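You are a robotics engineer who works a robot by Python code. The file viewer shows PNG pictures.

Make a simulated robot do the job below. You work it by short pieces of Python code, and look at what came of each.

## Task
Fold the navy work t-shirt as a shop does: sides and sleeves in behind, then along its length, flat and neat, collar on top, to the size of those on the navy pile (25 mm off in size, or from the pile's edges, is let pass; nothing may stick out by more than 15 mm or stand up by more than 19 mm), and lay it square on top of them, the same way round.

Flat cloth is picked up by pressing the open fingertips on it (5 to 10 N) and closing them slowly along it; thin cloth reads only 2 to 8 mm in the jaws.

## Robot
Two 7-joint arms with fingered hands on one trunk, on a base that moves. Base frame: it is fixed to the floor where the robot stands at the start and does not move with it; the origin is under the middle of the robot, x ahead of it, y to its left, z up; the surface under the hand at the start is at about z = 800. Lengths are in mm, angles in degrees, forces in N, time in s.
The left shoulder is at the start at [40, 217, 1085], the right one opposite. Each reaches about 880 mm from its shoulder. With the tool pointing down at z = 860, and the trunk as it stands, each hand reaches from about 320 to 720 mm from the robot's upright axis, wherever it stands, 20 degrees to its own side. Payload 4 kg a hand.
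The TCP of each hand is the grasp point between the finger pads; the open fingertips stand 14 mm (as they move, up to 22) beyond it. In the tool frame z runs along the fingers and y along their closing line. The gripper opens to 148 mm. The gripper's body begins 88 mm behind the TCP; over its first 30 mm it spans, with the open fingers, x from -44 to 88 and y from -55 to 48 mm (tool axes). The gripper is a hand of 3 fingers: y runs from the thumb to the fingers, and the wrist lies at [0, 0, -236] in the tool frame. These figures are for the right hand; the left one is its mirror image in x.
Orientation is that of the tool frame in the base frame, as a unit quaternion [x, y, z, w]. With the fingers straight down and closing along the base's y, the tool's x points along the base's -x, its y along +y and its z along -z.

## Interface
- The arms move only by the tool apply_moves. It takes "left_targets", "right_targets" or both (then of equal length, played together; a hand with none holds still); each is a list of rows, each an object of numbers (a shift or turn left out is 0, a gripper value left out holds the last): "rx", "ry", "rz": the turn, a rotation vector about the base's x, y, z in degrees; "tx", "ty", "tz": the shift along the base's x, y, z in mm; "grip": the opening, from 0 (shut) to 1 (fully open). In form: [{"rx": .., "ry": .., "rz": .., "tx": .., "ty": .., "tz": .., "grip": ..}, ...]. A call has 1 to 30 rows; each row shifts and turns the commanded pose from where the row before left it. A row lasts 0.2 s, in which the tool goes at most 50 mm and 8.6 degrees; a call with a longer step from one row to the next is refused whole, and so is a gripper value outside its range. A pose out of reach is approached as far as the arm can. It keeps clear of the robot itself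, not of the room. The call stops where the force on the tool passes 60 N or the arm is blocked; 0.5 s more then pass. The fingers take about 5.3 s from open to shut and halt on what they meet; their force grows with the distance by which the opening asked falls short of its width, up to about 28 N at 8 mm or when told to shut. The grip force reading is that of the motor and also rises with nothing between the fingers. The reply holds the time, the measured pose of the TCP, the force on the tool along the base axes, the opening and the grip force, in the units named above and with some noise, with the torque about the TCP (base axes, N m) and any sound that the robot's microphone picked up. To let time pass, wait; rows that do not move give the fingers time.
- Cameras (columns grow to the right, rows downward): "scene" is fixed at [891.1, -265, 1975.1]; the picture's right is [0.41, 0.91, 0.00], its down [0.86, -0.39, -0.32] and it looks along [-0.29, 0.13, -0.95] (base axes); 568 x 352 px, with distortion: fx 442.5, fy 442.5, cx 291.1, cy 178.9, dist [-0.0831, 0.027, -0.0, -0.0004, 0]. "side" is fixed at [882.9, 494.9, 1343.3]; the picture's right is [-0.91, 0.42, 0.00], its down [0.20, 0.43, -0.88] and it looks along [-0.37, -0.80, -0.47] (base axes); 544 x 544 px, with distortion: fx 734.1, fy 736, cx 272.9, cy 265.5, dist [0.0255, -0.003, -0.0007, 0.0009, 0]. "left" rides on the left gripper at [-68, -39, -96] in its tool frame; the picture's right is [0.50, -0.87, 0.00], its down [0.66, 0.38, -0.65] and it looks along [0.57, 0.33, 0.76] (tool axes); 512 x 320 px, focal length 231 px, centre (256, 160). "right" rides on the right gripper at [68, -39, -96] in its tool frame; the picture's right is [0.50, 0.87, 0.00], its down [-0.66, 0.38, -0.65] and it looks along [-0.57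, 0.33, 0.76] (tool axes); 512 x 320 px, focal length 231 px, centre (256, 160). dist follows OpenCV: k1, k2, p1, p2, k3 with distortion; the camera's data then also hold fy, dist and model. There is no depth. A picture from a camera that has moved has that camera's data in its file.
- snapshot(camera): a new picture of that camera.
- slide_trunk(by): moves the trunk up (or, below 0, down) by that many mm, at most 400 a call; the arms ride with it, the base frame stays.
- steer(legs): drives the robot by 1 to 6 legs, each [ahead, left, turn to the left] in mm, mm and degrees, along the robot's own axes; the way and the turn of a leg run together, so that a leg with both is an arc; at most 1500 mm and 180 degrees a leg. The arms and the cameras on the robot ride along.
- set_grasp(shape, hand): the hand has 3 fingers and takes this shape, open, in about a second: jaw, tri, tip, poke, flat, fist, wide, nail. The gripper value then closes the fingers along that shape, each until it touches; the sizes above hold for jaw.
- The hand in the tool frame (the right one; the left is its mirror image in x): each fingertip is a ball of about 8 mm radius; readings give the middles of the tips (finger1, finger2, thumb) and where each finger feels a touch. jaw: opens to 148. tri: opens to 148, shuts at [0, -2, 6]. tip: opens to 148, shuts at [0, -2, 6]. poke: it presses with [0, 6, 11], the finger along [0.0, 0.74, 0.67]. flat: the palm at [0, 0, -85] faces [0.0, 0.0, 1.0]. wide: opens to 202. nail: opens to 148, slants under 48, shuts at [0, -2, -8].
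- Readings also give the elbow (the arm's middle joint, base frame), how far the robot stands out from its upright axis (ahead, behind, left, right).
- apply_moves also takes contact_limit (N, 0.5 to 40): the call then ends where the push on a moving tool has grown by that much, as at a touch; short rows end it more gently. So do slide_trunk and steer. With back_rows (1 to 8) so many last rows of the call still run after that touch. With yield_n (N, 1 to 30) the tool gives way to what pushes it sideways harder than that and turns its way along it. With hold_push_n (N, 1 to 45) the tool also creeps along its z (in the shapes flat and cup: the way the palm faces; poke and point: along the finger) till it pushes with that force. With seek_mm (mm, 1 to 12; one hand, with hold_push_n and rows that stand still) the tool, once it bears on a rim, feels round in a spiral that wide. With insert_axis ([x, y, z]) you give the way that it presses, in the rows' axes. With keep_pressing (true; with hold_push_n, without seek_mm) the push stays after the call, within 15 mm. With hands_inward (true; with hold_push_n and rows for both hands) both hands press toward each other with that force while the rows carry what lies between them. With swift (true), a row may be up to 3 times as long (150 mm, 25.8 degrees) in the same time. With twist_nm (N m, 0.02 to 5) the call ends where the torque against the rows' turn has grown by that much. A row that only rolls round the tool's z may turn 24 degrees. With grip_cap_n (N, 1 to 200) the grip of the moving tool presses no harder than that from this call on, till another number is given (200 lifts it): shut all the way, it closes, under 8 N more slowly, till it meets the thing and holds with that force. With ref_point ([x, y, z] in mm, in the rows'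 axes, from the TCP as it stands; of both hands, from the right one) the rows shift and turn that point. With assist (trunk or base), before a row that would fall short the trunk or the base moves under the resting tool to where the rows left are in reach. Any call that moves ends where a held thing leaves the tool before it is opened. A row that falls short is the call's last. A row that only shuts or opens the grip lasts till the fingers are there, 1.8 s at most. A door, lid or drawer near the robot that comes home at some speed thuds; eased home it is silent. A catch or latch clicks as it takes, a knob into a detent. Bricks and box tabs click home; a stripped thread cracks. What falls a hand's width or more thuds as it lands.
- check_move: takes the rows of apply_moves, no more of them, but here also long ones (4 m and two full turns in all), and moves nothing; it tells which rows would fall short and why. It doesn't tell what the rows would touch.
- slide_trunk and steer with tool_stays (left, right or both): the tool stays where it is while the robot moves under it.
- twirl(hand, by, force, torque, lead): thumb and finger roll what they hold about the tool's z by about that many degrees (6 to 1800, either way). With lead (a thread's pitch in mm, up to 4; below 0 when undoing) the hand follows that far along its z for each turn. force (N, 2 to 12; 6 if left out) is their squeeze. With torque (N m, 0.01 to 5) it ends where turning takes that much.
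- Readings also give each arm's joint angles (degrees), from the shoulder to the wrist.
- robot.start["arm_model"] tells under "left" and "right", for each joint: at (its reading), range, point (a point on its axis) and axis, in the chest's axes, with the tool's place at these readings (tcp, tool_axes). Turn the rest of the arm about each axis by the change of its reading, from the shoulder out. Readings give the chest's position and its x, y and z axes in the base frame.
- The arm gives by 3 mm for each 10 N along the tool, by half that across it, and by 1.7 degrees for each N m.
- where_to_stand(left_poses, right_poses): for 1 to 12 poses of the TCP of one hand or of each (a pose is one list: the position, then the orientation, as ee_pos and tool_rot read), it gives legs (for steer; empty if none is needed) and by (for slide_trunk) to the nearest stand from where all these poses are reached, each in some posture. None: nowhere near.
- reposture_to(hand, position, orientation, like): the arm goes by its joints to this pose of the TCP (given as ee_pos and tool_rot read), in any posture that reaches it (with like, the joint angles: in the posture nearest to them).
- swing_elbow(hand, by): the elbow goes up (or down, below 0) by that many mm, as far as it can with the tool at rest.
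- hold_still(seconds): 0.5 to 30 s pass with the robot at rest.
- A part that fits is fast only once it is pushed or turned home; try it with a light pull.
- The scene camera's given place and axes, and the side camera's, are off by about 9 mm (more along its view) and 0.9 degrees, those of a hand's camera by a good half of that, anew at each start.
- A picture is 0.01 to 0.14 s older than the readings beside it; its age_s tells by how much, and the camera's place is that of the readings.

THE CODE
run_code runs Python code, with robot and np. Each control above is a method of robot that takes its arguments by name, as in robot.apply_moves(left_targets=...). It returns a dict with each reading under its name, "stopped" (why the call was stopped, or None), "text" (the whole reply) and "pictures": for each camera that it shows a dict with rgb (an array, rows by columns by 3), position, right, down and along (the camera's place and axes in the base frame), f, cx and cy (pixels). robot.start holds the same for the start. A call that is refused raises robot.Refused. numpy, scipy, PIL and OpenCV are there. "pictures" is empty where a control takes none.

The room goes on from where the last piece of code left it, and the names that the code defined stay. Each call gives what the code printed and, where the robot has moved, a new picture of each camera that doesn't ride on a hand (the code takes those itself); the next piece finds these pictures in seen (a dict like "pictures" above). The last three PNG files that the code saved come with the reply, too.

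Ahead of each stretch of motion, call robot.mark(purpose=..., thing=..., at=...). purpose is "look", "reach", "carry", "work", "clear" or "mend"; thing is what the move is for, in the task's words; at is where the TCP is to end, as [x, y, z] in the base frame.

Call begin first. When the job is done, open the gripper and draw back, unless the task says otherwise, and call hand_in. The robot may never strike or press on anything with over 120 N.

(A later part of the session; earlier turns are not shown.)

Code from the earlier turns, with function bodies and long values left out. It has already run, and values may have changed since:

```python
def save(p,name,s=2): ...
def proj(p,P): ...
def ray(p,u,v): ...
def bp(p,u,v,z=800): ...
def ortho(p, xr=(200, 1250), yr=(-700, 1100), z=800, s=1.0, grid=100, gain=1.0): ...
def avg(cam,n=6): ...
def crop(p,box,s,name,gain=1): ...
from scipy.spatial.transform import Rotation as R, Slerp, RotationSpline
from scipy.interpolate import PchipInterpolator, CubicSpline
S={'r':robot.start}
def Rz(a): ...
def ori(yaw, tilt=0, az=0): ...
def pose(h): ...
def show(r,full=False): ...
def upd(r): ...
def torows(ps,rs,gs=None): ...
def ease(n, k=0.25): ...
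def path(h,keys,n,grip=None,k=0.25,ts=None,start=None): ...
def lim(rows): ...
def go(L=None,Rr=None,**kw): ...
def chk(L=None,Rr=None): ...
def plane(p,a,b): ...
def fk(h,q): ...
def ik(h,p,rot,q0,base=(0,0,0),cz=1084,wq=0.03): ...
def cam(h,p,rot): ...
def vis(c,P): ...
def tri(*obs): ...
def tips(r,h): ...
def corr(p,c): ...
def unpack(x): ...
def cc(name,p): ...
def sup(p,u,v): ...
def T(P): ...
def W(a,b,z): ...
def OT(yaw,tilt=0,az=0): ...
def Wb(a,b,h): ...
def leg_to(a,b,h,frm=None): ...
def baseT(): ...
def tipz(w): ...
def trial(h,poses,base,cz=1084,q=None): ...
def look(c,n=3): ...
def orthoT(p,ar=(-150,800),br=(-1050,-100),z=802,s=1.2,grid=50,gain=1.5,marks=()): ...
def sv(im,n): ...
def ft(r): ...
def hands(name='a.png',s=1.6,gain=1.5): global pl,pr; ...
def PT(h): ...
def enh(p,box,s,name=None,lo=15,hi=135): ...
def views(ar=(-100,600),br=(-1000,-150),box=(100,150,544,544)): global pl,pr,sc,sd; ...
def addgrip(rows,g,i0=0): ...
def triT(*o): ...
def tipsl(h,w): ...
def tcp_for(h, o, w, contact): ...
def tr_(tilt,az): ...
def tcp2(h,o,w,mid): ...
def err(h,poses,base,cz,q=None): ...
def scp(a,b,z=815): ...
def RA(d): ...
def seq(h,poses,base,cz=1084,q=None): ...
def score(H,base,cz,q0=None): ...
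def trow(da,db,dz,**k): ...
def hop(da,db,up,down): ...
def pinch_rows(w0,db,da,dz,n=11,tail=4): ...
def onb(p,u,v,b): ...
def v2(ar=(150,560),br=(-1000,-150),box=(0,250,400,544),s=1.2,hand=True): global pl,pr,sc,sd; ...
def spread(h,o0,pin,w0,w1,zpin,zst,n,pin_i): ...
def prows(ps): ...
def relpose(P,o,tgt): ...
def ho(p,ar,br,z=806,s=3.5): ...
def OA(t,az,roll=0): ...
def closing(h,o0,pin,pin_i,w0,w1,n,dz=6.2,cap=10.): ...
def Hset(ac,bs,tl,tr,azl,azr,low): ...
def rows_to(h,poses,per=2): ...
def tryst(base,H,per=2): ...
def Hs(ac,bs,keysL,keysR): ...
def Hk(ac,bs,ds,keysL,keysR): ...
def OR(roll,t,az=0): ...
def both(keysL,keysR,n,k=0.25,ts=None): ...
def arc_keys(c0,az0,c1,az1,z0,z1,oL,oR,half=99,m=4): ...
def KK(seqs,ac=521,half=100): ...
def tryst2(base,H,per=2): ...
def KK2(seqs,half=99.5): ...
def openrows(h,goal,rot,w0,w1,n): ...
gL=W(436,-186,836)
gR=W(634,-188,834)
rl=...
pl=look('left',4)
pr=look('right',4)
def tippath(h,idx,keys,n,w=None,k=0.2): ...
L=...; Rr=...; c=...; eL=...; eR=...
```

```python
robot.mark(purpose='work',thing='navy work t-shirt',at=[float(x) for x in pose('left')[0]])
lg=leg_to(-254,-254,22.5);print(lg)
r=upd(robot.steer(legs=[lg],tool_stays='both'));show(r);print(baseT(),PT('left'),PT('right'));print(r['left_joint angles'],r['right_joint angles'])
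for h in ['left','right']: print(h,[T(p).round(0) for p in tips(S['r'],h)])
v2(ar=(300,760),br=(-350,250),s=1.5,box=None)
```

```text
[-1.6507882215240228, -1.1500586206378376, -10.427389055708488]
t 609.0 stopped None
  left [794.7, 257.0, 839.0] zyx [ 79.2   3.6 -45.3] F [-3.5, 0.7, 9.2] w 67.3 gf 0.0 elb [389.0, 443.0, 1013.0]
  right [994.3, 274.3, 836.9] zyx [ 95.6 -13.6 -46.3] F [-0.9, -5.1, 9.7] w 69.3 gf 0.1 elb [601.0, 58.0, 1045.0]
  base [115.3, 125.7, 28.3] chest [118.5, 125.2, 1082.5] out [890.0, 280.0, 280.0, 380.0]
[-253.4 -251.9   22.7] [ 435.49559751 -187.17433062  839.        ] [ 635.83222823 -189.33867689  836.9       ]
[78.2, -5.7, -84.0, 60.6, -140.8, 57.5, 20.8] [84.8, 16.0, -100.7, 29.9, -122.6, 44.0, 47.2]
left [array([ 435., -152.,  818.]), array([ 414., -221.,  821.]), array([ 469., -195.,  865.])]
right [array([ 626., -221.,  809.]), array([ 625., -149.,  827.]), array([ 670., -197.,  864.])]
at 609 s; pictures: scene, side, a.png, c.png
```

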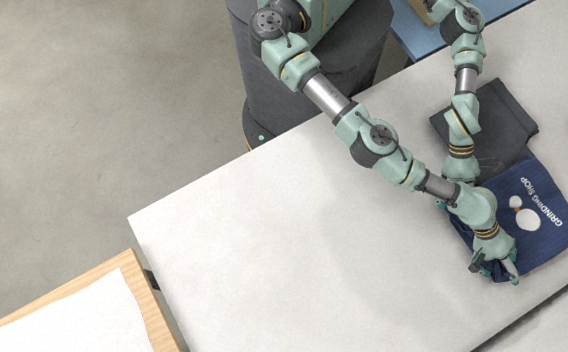

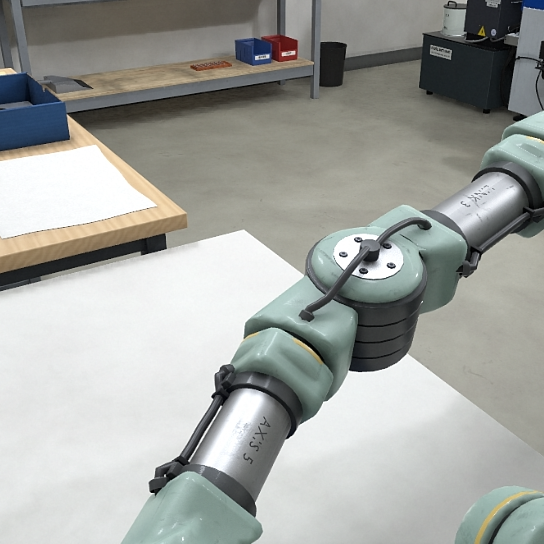

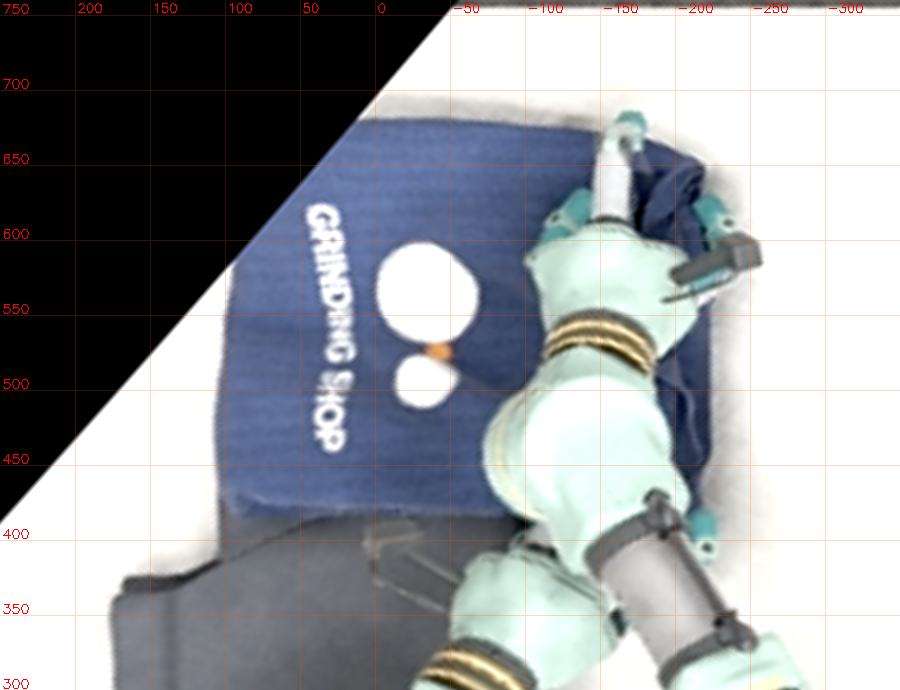

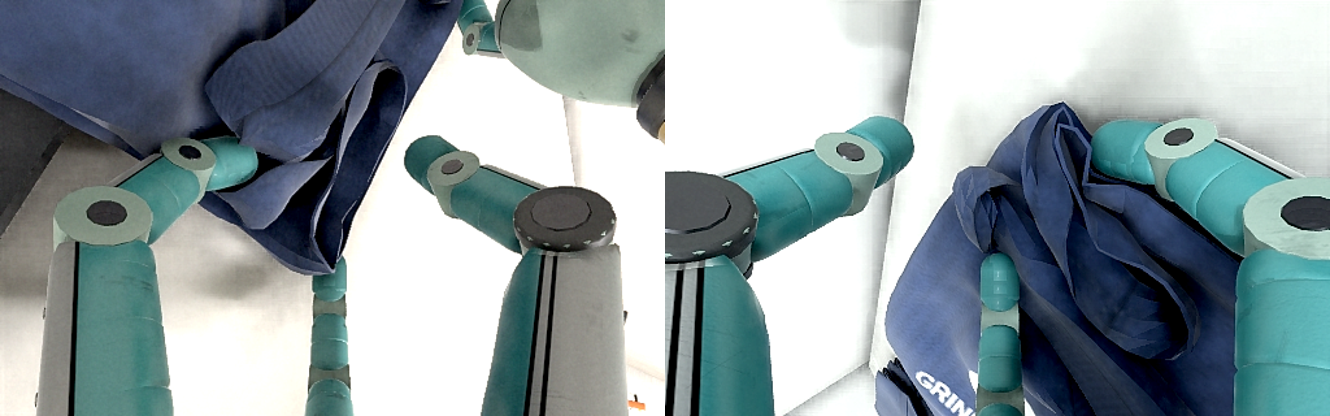

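```python
print(S['r'].get('time_s'))
for kl in [(-8,42,-18),(-12,41,-20),(-16,41,-22)]:
    L,eL=tippath('left',0,[((435,-163,822),OR(-6,43,-16)),((433,-200,821.5),OR((kl[0]-6)/2,42,(kl[2]-16)/2)),((430,-245,820.5),OR(*kl))],16)
    Rr,eR=tippath('right',1,[((627,-162,825),OR(8,47,1)),((634,-200,823),OR(1,47,3)),((640,-245,821.5),OR(-5,47,5))],16)
    c=robot.check_move(left_targets=L,right_targets=Rr);print(kl,lim(L),lim(Rr),c['text'][:220])
    if 'every row is in reach' in c['text']: break
for h,e in [('left',eL),('right',eR)]: print(h,[T(e[0]+e[1].apply(t)).round(0) for t in np.array(S['r'][h+'_fingertips'])])
if 'every row is in reach' in c['text']:
    robot.mark(purpose='work',thing='navy work t-shirt',at=[float(x) for x in eL[0]])
    r=go(L,Rr)
    for h in ['left','right']: print(h,[T(p).round(0) for p in tips(S['r'],h)])
    v2(ar=(300,760),br=(-350,250),s=1.5,box=None)
```

```text
609.0
(-8, 42, -18) (np.float64(6.9), np.float64(1.1)) (np.float64(6.8), np.float64(2.8)) every row is in reach
left fingertips at the last pose, as now bent (base frame): [[797.0, 200.0, 820.0], [780.0, 130.0, 829.0], [834.0, 162.0, 868.0]]
right fingertips at the last pose, as now bent (base frame): [[1017.
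left [array([ 430., -245.,  820.]), array([ 407., -313.,  829.]), array([ 464., -286.,  869.])]
right [array([ 647., -319.,  827.]), array([ 640., -245.,  822.]), array([ 687., -274.,  872.])]
t 613.9 stopped None
  left [799.2, 165.4, 843.5] zyx [ 77.4   7.5 -44.3] F [-3.2, 3.2, 5.3] w 68.0 gf 0.0 elb [405.0, 376.0, 1017.0]
  right [1019.3, 186.7, 843.0] zyx [100.7   4.9 -46.4] F [-2.2, -2.5, 6.6] w 69.3 gf 0.0 elb [611.0, 21.0, 1059.0]
  base [115.3, 125.7, 28.3] chest [119.8, 125.4, 1082.4] out [870.0, 280.0, 280.0, 440.0]
left [array([ 431., -243.,  819.]), array([ 408., -313.,  829.]), array([ 465., -286.,  868.])]
right [array([ 645., -319.,  826.]), array([ 639., -245.,  821.]), array([ 686., -274.,  871.])]
at 614 s; pictures: scene, side, a.png, c.png
```

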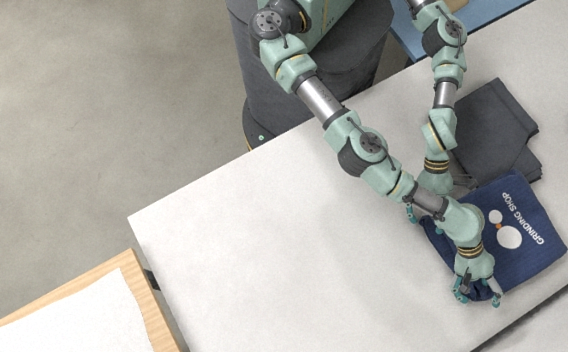

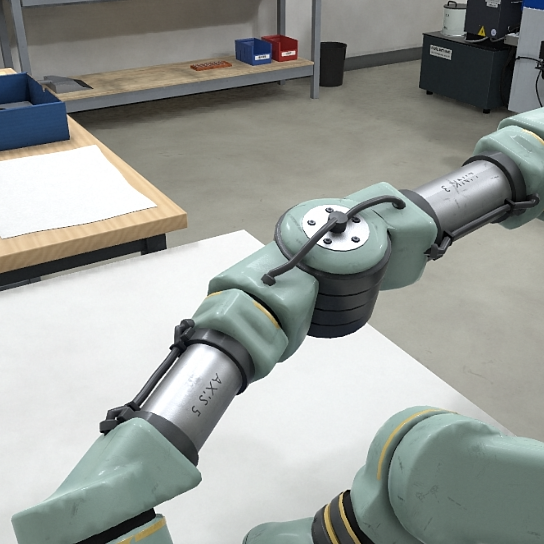

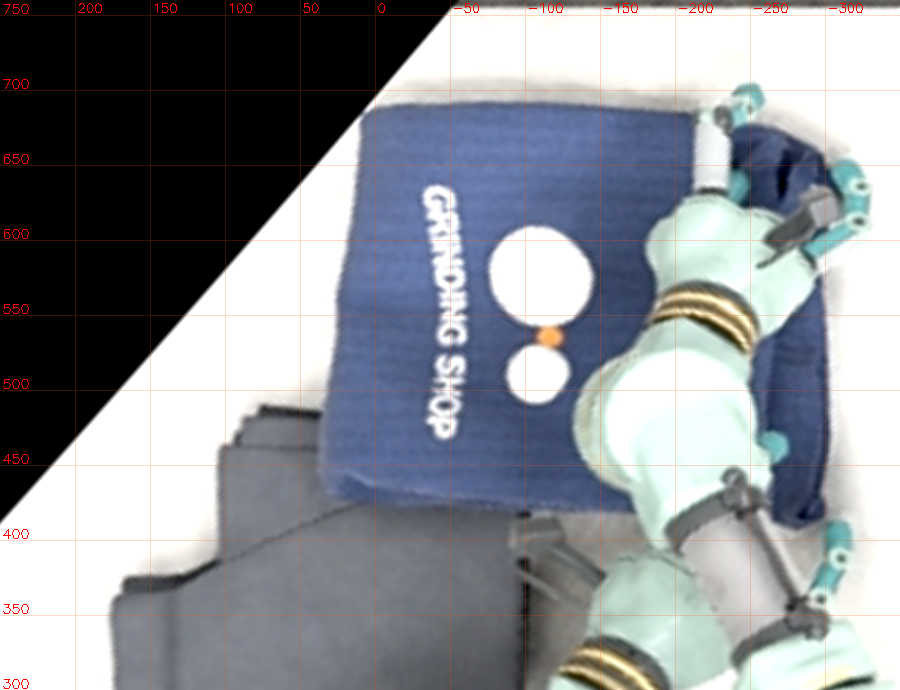

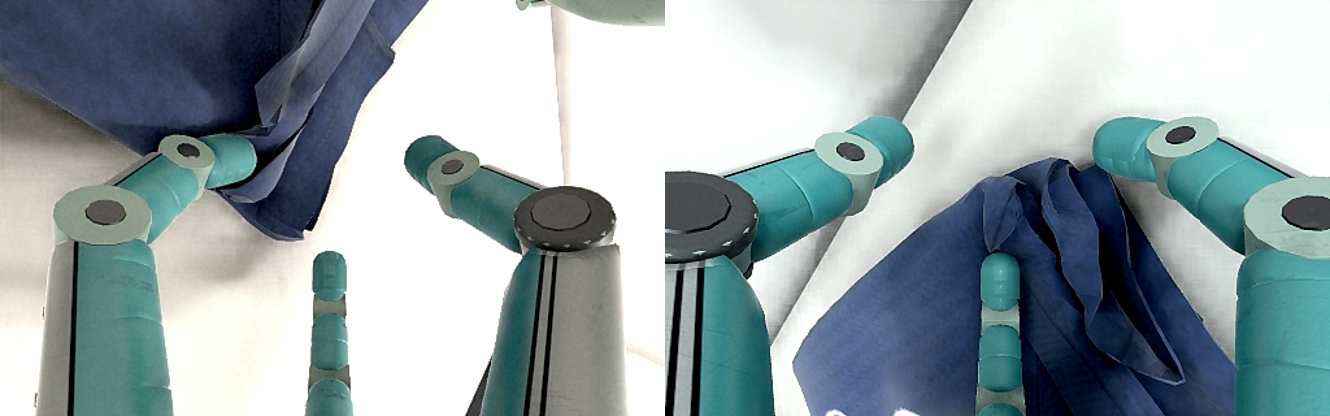

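```python
pl=look('left',4);pr=look('right',4)
enh(pl,(80,0,380,230),3.4,'a.png',hi=150)
enh(pr,(150,90,470,320),3.3,'b.png',lo=20,hi=170)
A=ho(pl,(390,720),(-340,-150),z=815,s=2.6);B=ho(pr,(390,720),(-340,-150),z=815,s=2.6)
sv(np.hstack([A,B]),'c.png')
for h,p in [('left',pl),('right',pr)]: print(h,T(np.array(p['position'])).round(0))
```

```text
left [ 422. -189.  929.]
right [ 622. -335.  930.]
at 614 s; pictures: a.png, b.png, c.png
```

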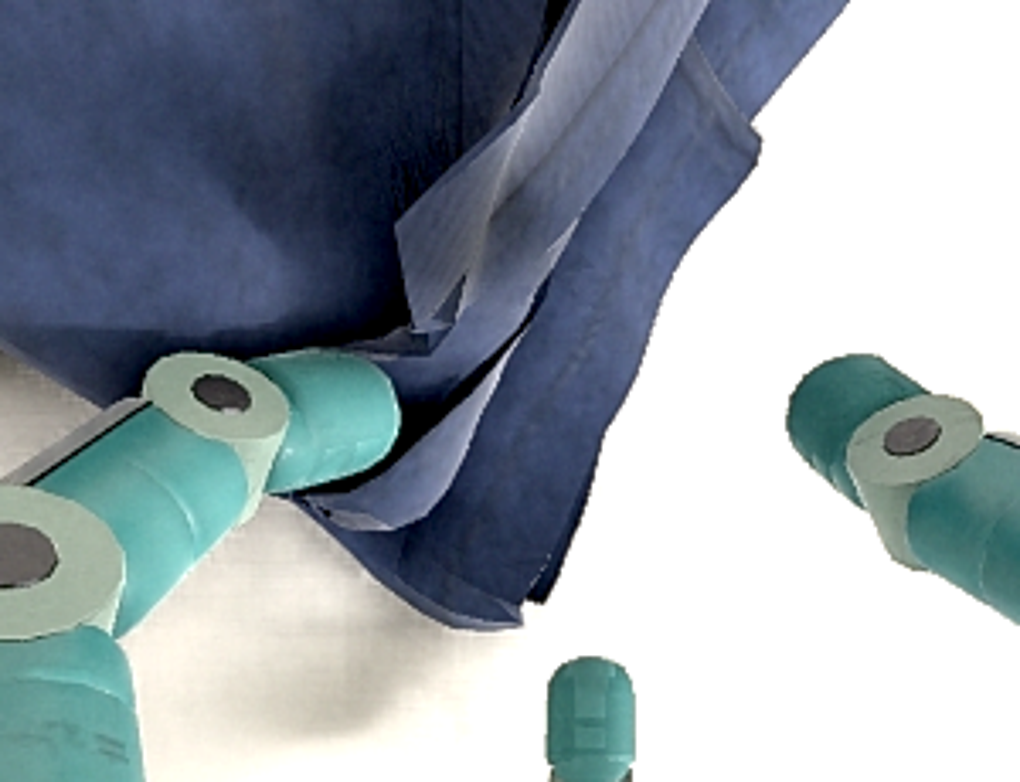

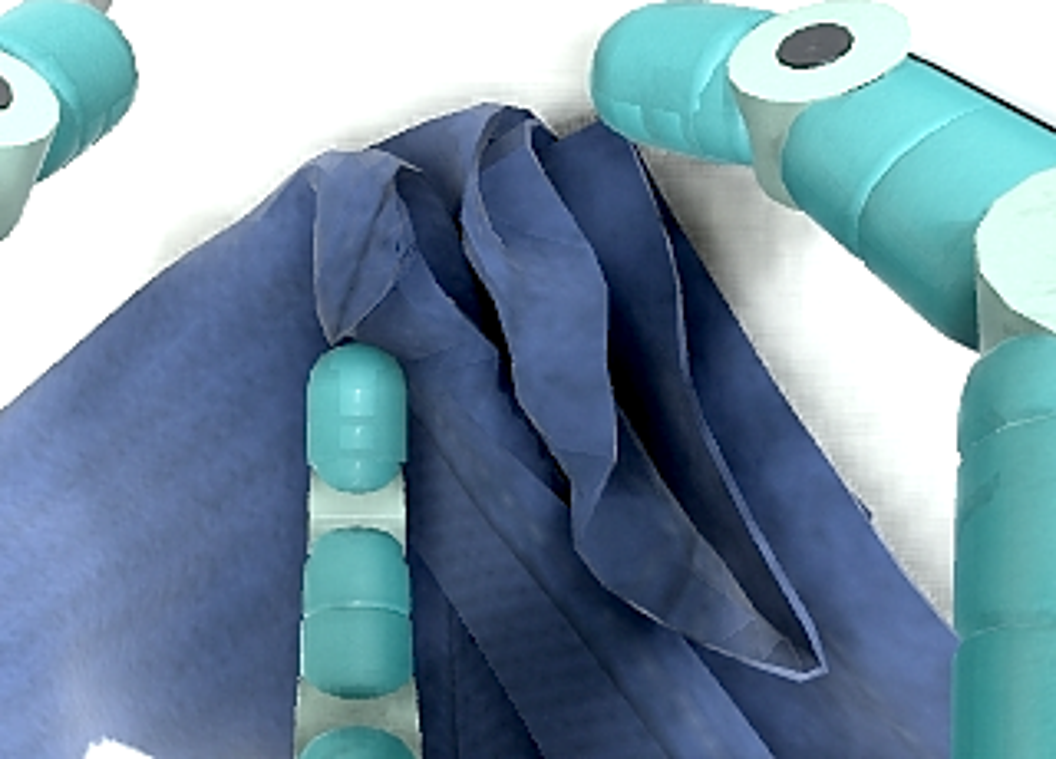

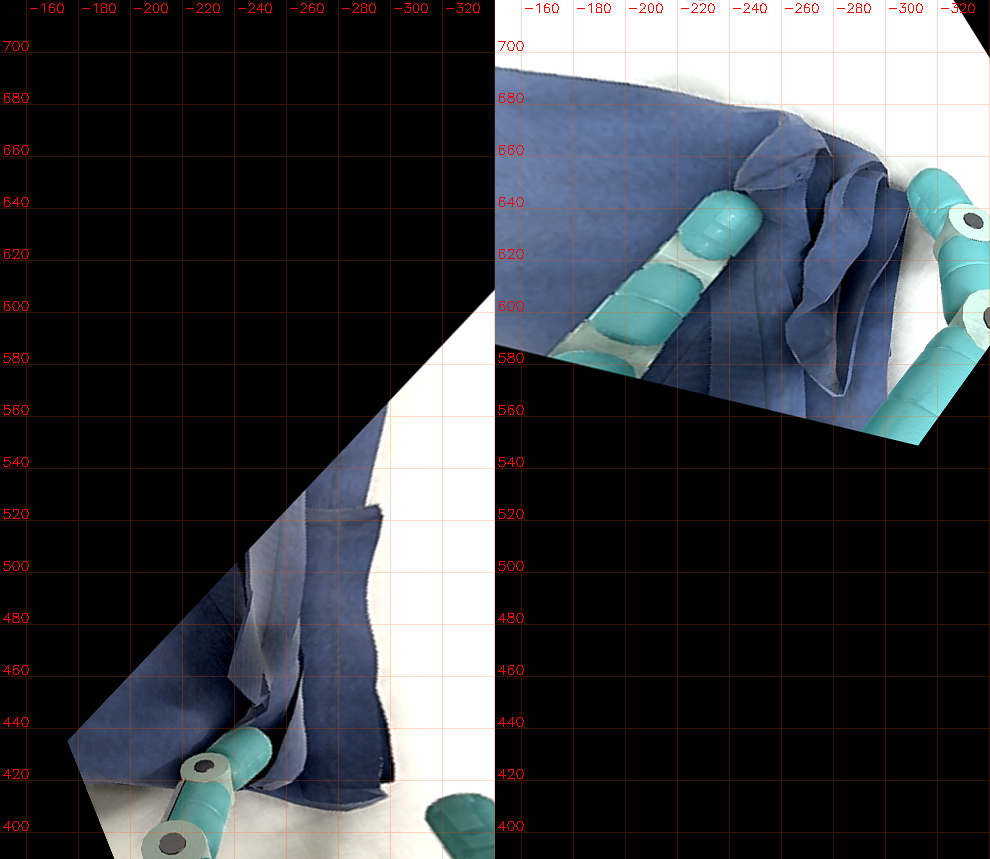

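```python
L,eL=tippath('left',0,[((431,-241,833),OR(-9,42,-17)),((434,-222,841),OR(-10,41,-14)),((438,-203,836),OR(-10,41,-10))],10)
Rr,eR=tippath('right',1,[((639,-243,835),OR(-7,47,5)),((637,-224,843),OR(-10,47,7)),((634,-203,836),OR(-12,47,9))],10)
c=robot.check_move(left_targets=L,right_targets=Rr);print(lim(L),lim(Rr),c['text'][:220])
for h,e in [('left',eL),('right',eR)]: print(h,[T(e[0]+e[1].apply(t)).round(0) for t in np.array(S['r'][h+'_fingertips'])])
def hv(ar=(390,720),br=(-340,-150),z=815,s=2.6,name='b.png'):
    A=ho(pl,ar,br,z=z,s=s);B=ho(pr,ar,br,z=z,s=s);sv(np.hstack([A,B]),name)
if 'every row is in reach' in c['text']:
    robot.mark(purpose='work',thing='navy work t-shirt',at=[float(x) for x in eL[0]])
    r=go(L,Rr)
    for h in ['left','right']: print(h,[T(p).round(0) for p in tips(S['r'],h)])
    v2(ar=(350,760),br=(-400,100),s=1.6,box=None);hv()
```

```text
(np.float64(7.6), np.float64(1.3)) (np.float64(8.5), np.float64(1.2)) right hand would fall short: row 10 (row 10: the arm is stretched; short by 4.0 mm and 0.0 degrees; the last pose is in reach with the trunk moved by -50.0 mm; with assist the robot looks for a place from which the rows 
left [array([ 438., -203.,  836.]), array([ 425., -275.,  849.]), array([ 479., -239.,  885.])]
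right [array([ 645., -275.,  850.]), array([ 634., -203.,  836.]), array([ 683., -223.,  889.])]
at 614 s; pictures: scene, side
```

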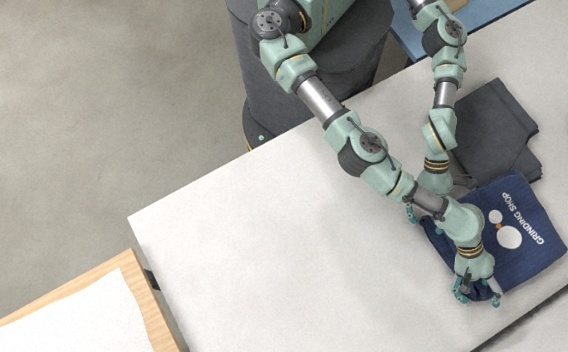

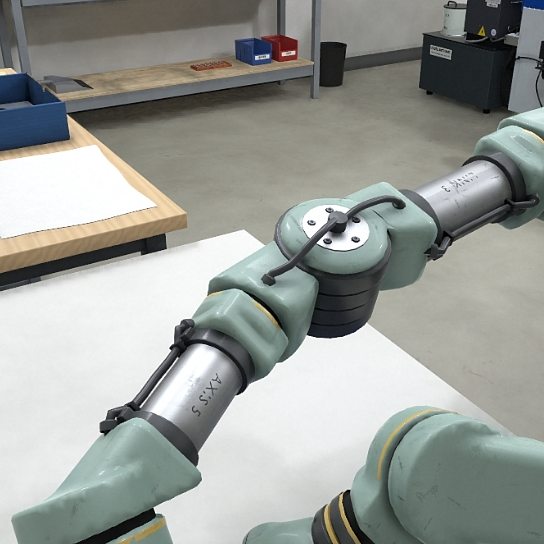

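```python
Rr,eR=tippath('right',1,[((638,-243,835),OR(-7,47,5)),((630,-225,843),OR(-9,47,7)),((620,-205,836),OR(-10,47,9))],10)
c=robot.check_move(left_targets=L,right_targets=Rr);print(lim(L),lim(Rr),c['text'][:220])
if 'every row is in reach' in c['text']:
    robot.mark(purpose='work',thing='navy work t-shirt',at=[float(x) for x in eL[0]])
    r=go(L,Rr)
    for h in ['left','right']: print(h,[T(p).round(0) for p in tips(S['r'],h)])
    v2(ar=(350,760),br=(-400,100),s=1.6,box=None);hv()
```

```text
(np.float64(7.6), np.float64(1.3)) (np.float64(8.4), np.float64(0.9)) every row is in reach
left fingertips at the last pose, as now bent (base frame): [[800.0, 242.0, 836.0], [793.0, 169.0, 848.0], [843.0, 210.0, 885.0]]
right fingertips at the last pose, as now bent (base frame): [[999.0
t 617.4 stopped None
  left [808.0, 208.0, 860.5] zyx [ 85.3   9.9 -43. ] F [-3.1, 2.7, 4.1] w 68.3 gf 0.1 elb [404.0, 393.0, 1030.0]
  right [999.0, 227.5, 861.6] zyx [104.7   9.8 -45.4] F [-2.0, -2.7, 6.4] w 69.3 gf 0.0 elb [608.0, 40.0, 1076.0]
  base [115.3, 125.7, 28.3] chest [120.2, 125.6, 1082.4] out [880.0, 280.0, 280.0, 390.0]
left [array([ 439., -201.,  835.]), array([ 425., -275.,  848.]), array([ 480., -239.,  885.])]
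right [array([ 632., -278.,  848.]), array([ 620., -205.,  836.]), array([ 670., -227.,  889.])]
at 617 s; pictures: scene, side, a.png, c.png, b.png
```

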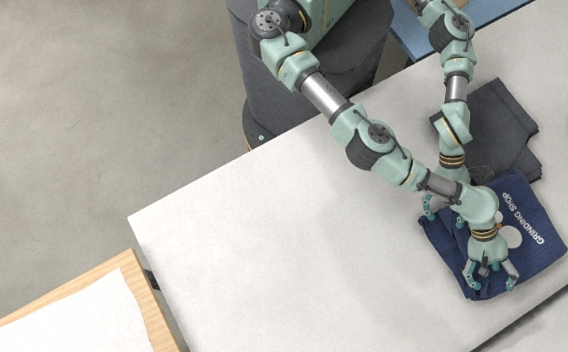

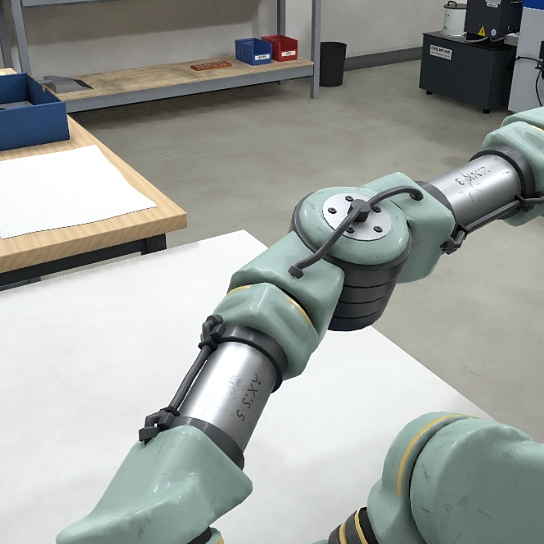

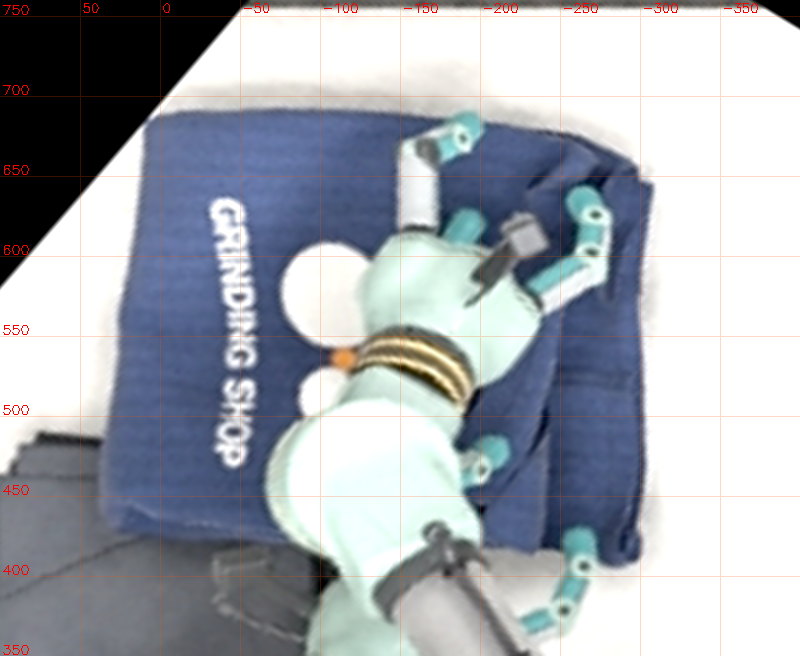

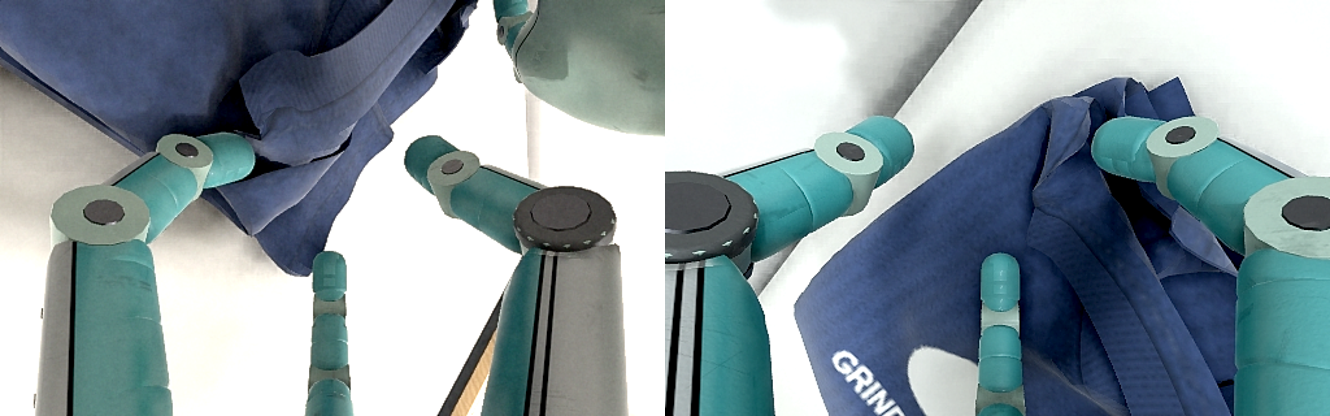

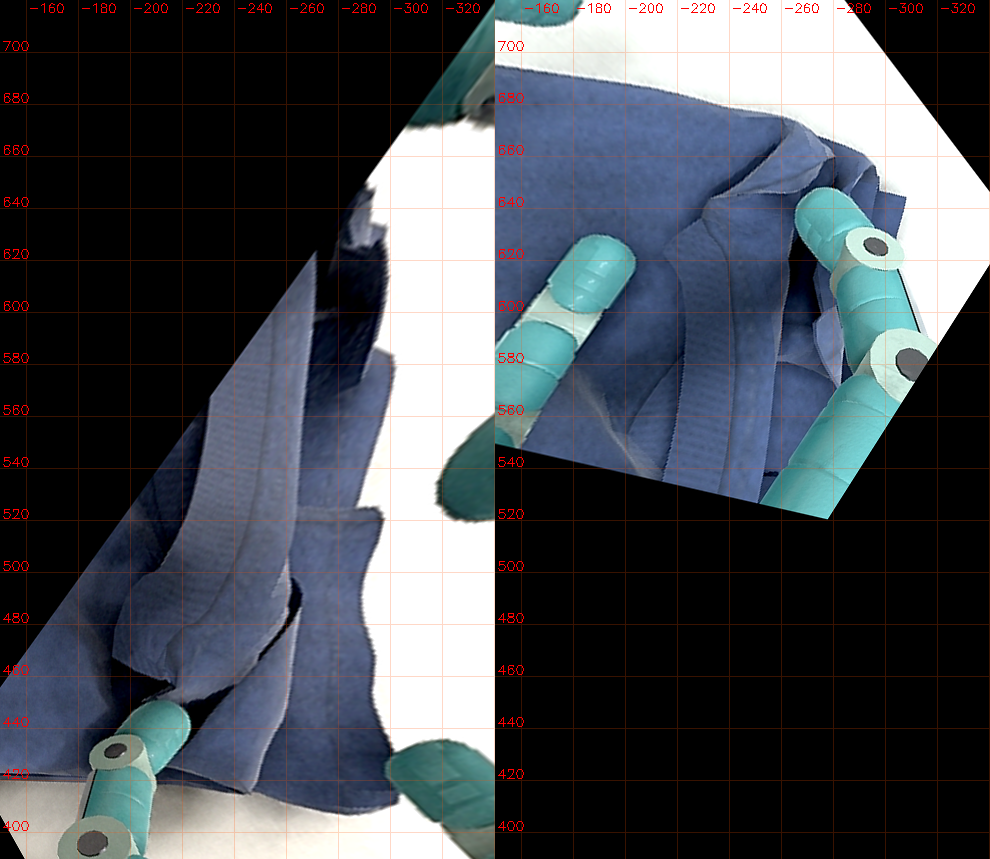

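```python
pl=look('left',6);pr=look('right',4)
enh(pl,(120,30,300,200),6,'a.png',lo=0,hi=110)
enh(pr,(150,50,512,320),3.0,'b.png',lo=20,hi=170)
print(S['r']['text'][:1200])
print(robot.snapshot(camera='left')['text'][:600])
```

```text
time_s: 617.4
left_ee_pos: [808.0, 208.0, 860.5]
left_tool_rot: [-0.651, 0.66, -0.323, 0.188]
left_contact_force: [-3.1, 2.7, 4.1]
left_wrist_torque: [-0.13, 0.01, -0.25]
left_gripper_width: 68.3
left_finger_force: 0.1
left_shape: jaw
left_fingertips: [[-38.2, 21.2, 6.0], [37.5, 21.8, 6.3], [-0.3, -42.7, 6.4]]
left_joint angles: [80.5, -14.0, -82.0, 52.0, -139.2, 60.6, 26.0]
left_elbow: [404.0, 393.0, 1030.0]
right_ee_pos: [999.0, 227.5, 861.6]
right_tool_rot: [0.748, -0.535, 0.297, -0.256]
right_contact_force: [-2.0, -2.7, 6.4]
right_wrist_torque: [0.14, 0.59, 0.37]
right_gripper_width: 69.3
right_finger_force: 0.0
right_shape: jaw
right_fingertips: [[37.4, 21.9, 6.2], [-36.9, 21.1, 5.8], [0.7, -43.7, 5.5]]
right_joint angles: [90.5, 18.9, -110.0, 36.7, -127.1, 54.3, 30.5]
right_elbow: [608.0, 40.0, 1076.0]
left joints allow a turn about the tool's z of: [40.0, -160.0]
right joints allow a turn about the tool's z of: [150.0, -200.0]
trunk travel left (down, up): [-253.0, 253.0]
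robot x, y, heading: [115.3, 125.7, 28.3]
stands out: [880.0, 280.0, 280.0, 390.0]
chest position: [120.2, 125.6, 1082.4]
chest axes: [[0.8807, 0.4736, -0.0057], [-0.4736, 0.8807, 0.0017], [0.0058, 0.0012, 
taken
at 617 s; pictures: a.png, b.png
```

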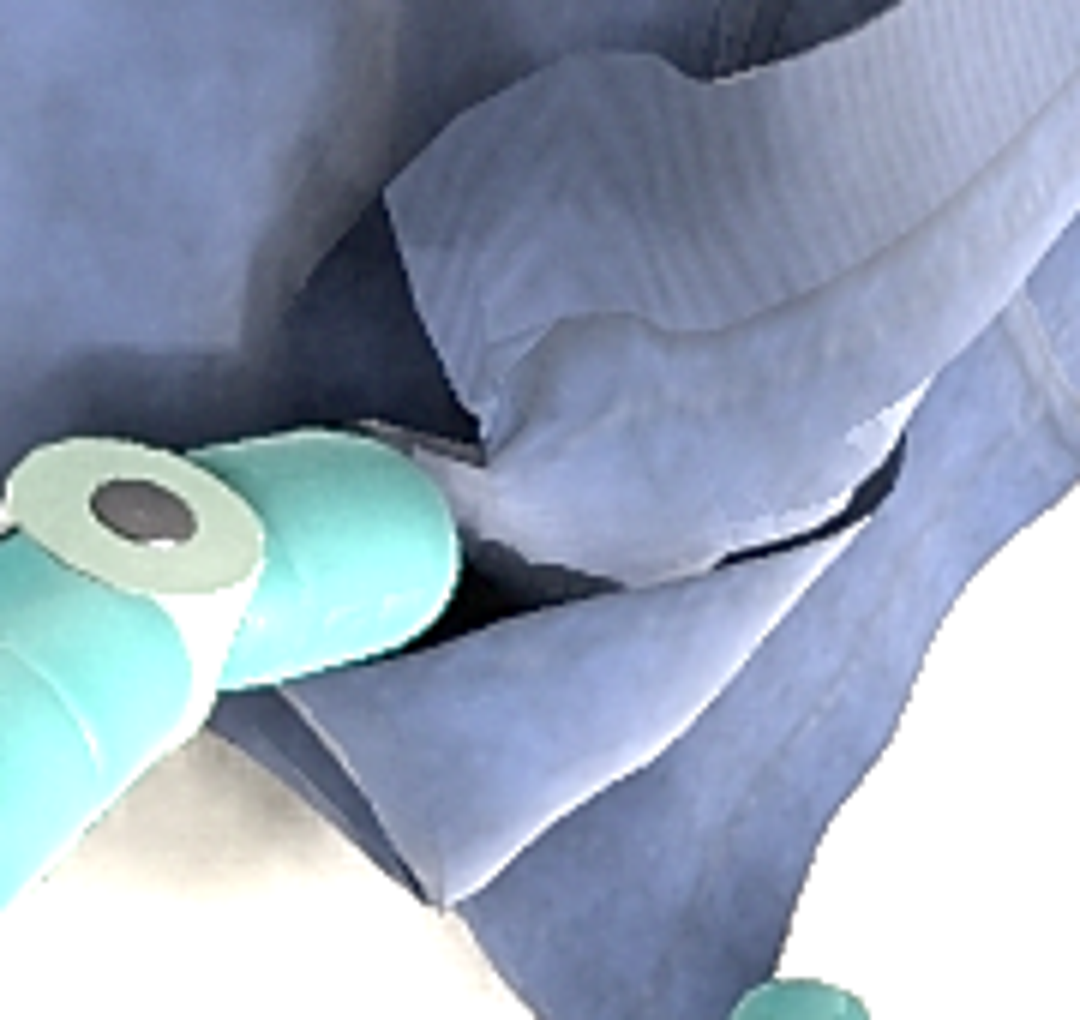

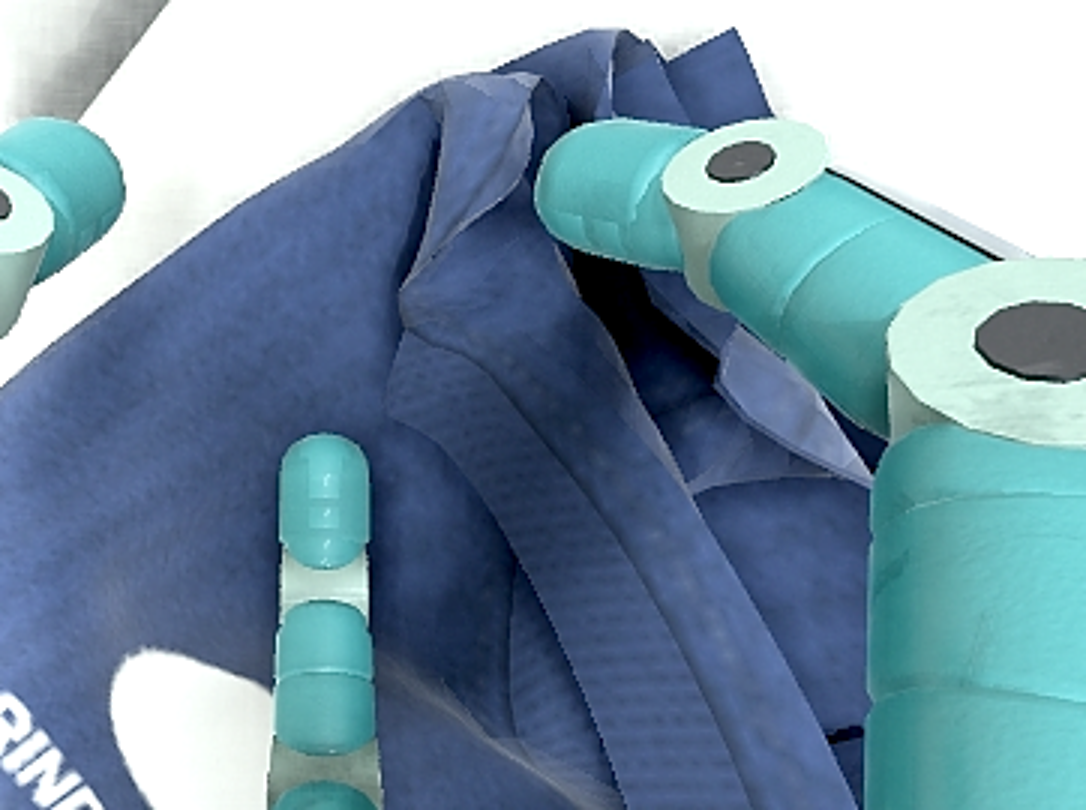

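```python
L,eL=tippath('left',0,[((437,-225,834),OR(-10,41,-14)),((434,-250,831),OR(-11,41,-19)),((432,-272,828),OR(-13,41,-24))],14)
Rr,eR=tippath('right',1,[((621,-204,824),OR(0,47,6)),((622,-216,821.5),OR(2,47,5)),((624,-240,825),OR(2,47,4)),((626,-272,830),OR(-2,46,3))],14)
c=robot.check_move(left_targets=L,right_targets=Rr);print(lim(L),lim(Rr),c['text'][:220])
for h,e in [('left',eL),('right',eR)]: print(h,[T(e[0]+e[1].apply(t)).round(0) for t in np.array(S['r'][h+'_fingertips'])])
t=np.array(S['r']['right_fingertips'])
for p,o in [((621,-204,824),OR(0,47,6)),((622,-216,821.5),OR(2,47,5)),((624,-240,825),OR(2,47,4))]: print(T(W(*p)+o.apply(t[0]-t[1])).round(0))
```

```text
(np.float64(6.1), np.float64(1.4)) (np.float64(8.0), np.float64(4.9)) every row is in reach
left fingertips at the last pose, as now bent (base frame): [[800.0, 172.0, 828.0], [775.0, 103.0, 843.0], [832.0, 132.0, 881.0]]
right fingertips at the last pose, as now bent (base frame): [[1003.
left [array([ 432., -272.,  828.]), array([ 401., -339.,  843.]), array([ 461., -316.,  881.])]
right [array([ 630., -346.,  832.]), array([ 626., -272.,  830.]), array([ 673., -306.,  878.])]
[ 629. -278.  823.]
[ 628. -290.  818.]
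[ 629. -314.  822.]
at 617 s; pictures: scene, side
```

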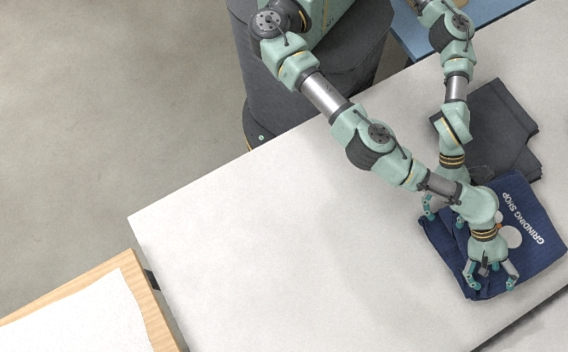

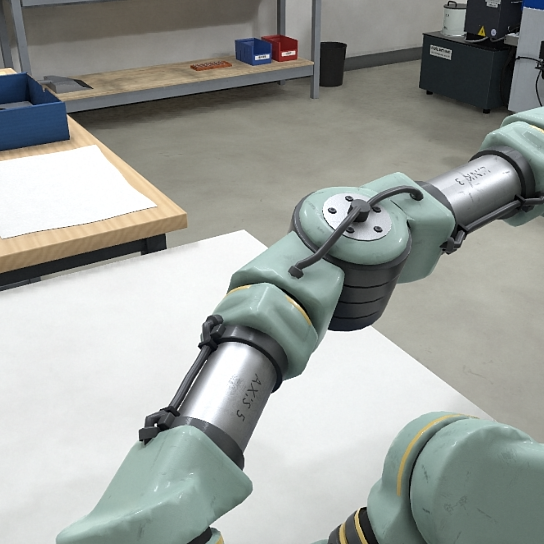

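```python
Rr,eR=tippath('right',1,[((621,-205,825),OR(-1,47,6)),((622,-217,822.5),OR(1,47,5)),((624,-240,825),OR(1,47,4)),((626,-272,830),OR(-2,46,3))],14)
robot.mark(purpose='work',thing='navy work t-shirt',at=[float(x) for x in eL[0]])
r=go(L,Rr)
for h in ['left','right']: print(h,[T(p).round(0) for p in tips(S['r'],h)])
v2(ar=(350,760),br=(-400,100),s=1.6,box=None);hv(br=(-370,-180))
```

```text
t 621.5 stopped None
  left [799.2, 137.3, 855.2] zyx [ 71.3  12.2 -46.2] F [-3.9, 3.1, 3.3] w 68.0 gf 0.0 elb [405.0, 369.0, 1013.1]
  right [1008.7, 157.5, 850.5] zyx [ 98.5   2.2 -46.1] F [-1.8, -2.9, 4.9] w 69.3 gf 0.1 elb [618.0, -30.0, 1075.0]
  base [115.3, 125.7, 28.3] chest [120.2, 125.1, 1082.4] out [850.0, 280.0, 280.0, 460.0]
left [array([ 432., -273.,  829.]), array([ 402., -340.,  843.]), array([ 462., -315.,  881.])]
right [array([ 631., -345.,  833.]), array([ 627., -271.,  830.]), array([ 673., -305.,  878.])]
at 622 s; pictures: scene, side, a.png, c.png, b.png
```

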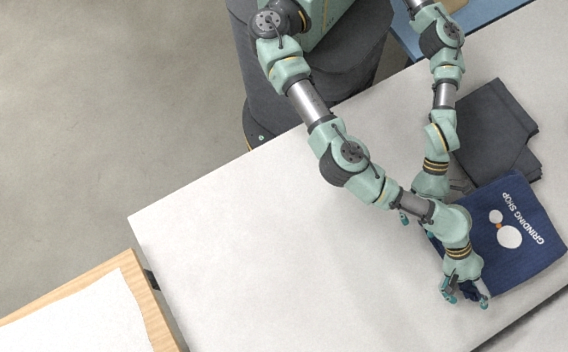

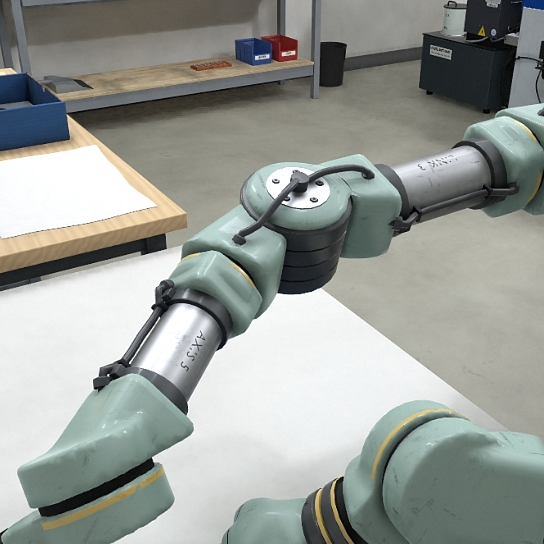

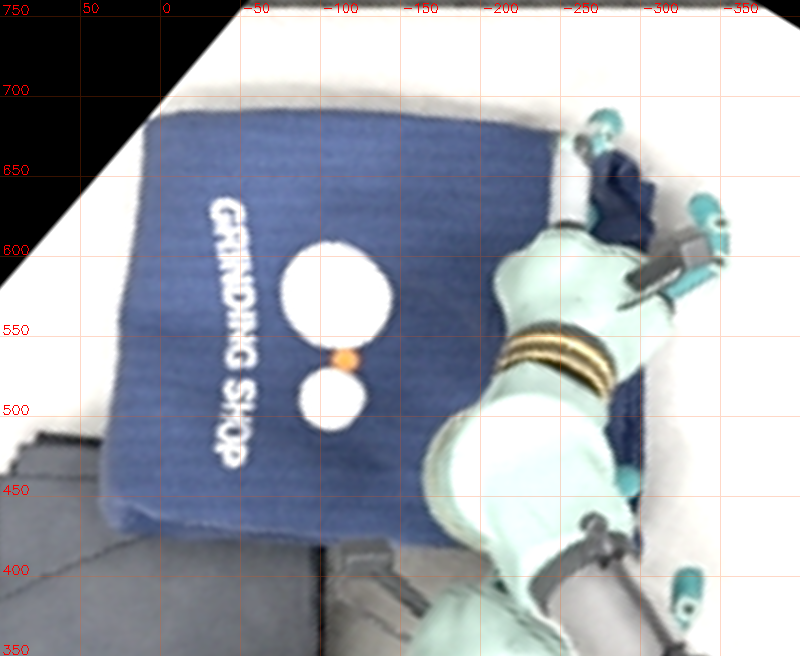

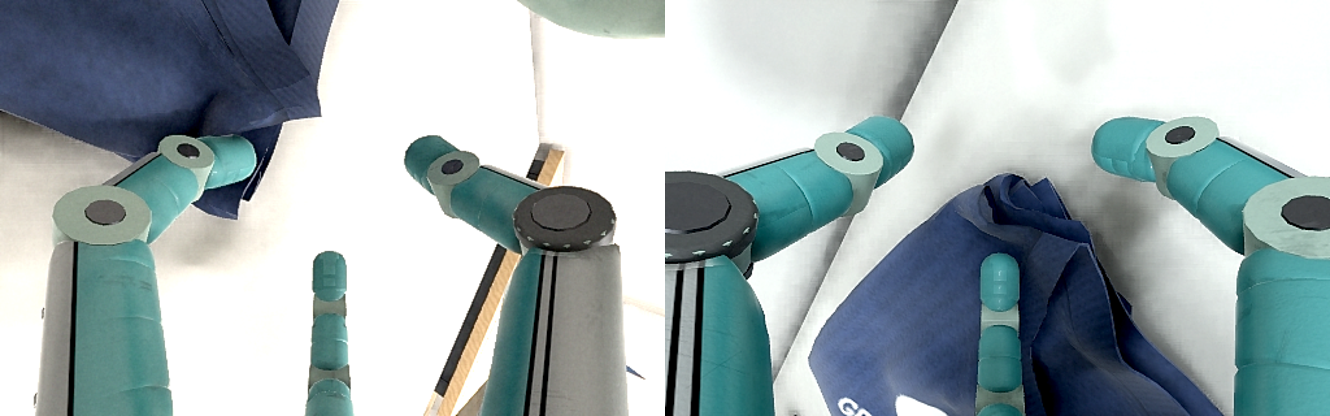

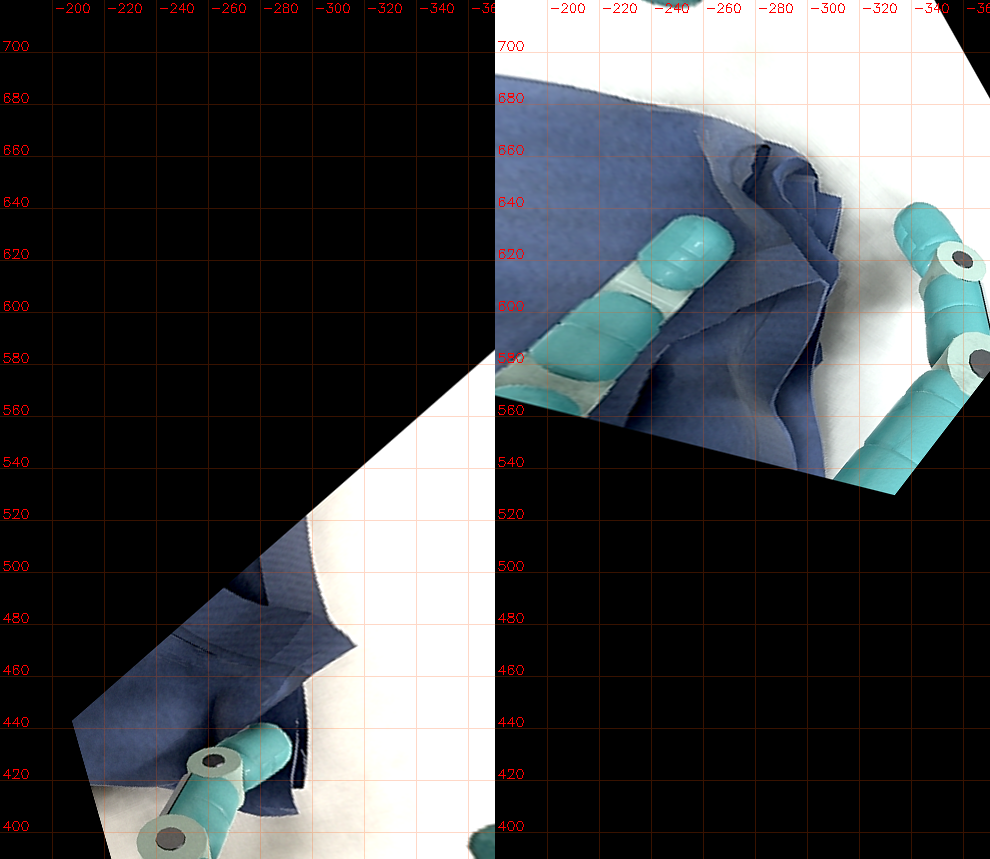

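```python
pl=look('left',6);pr=look('right',6)
enh(pl,(100,20,290,190),5.5,'a.png',lo=0,hi=110)
enh(pr,(170,110,400,320),4.8,'b.png',lo=20,hi=150)
for h,p in [('left',pl),('right',pr)]: print(h,T(np.array(p['position'])).round(0))
```

```text
left [ 428. -210.  932.]
right [ 607. -366.  935.]
at 622 s; pictures: a.png, b.png
```

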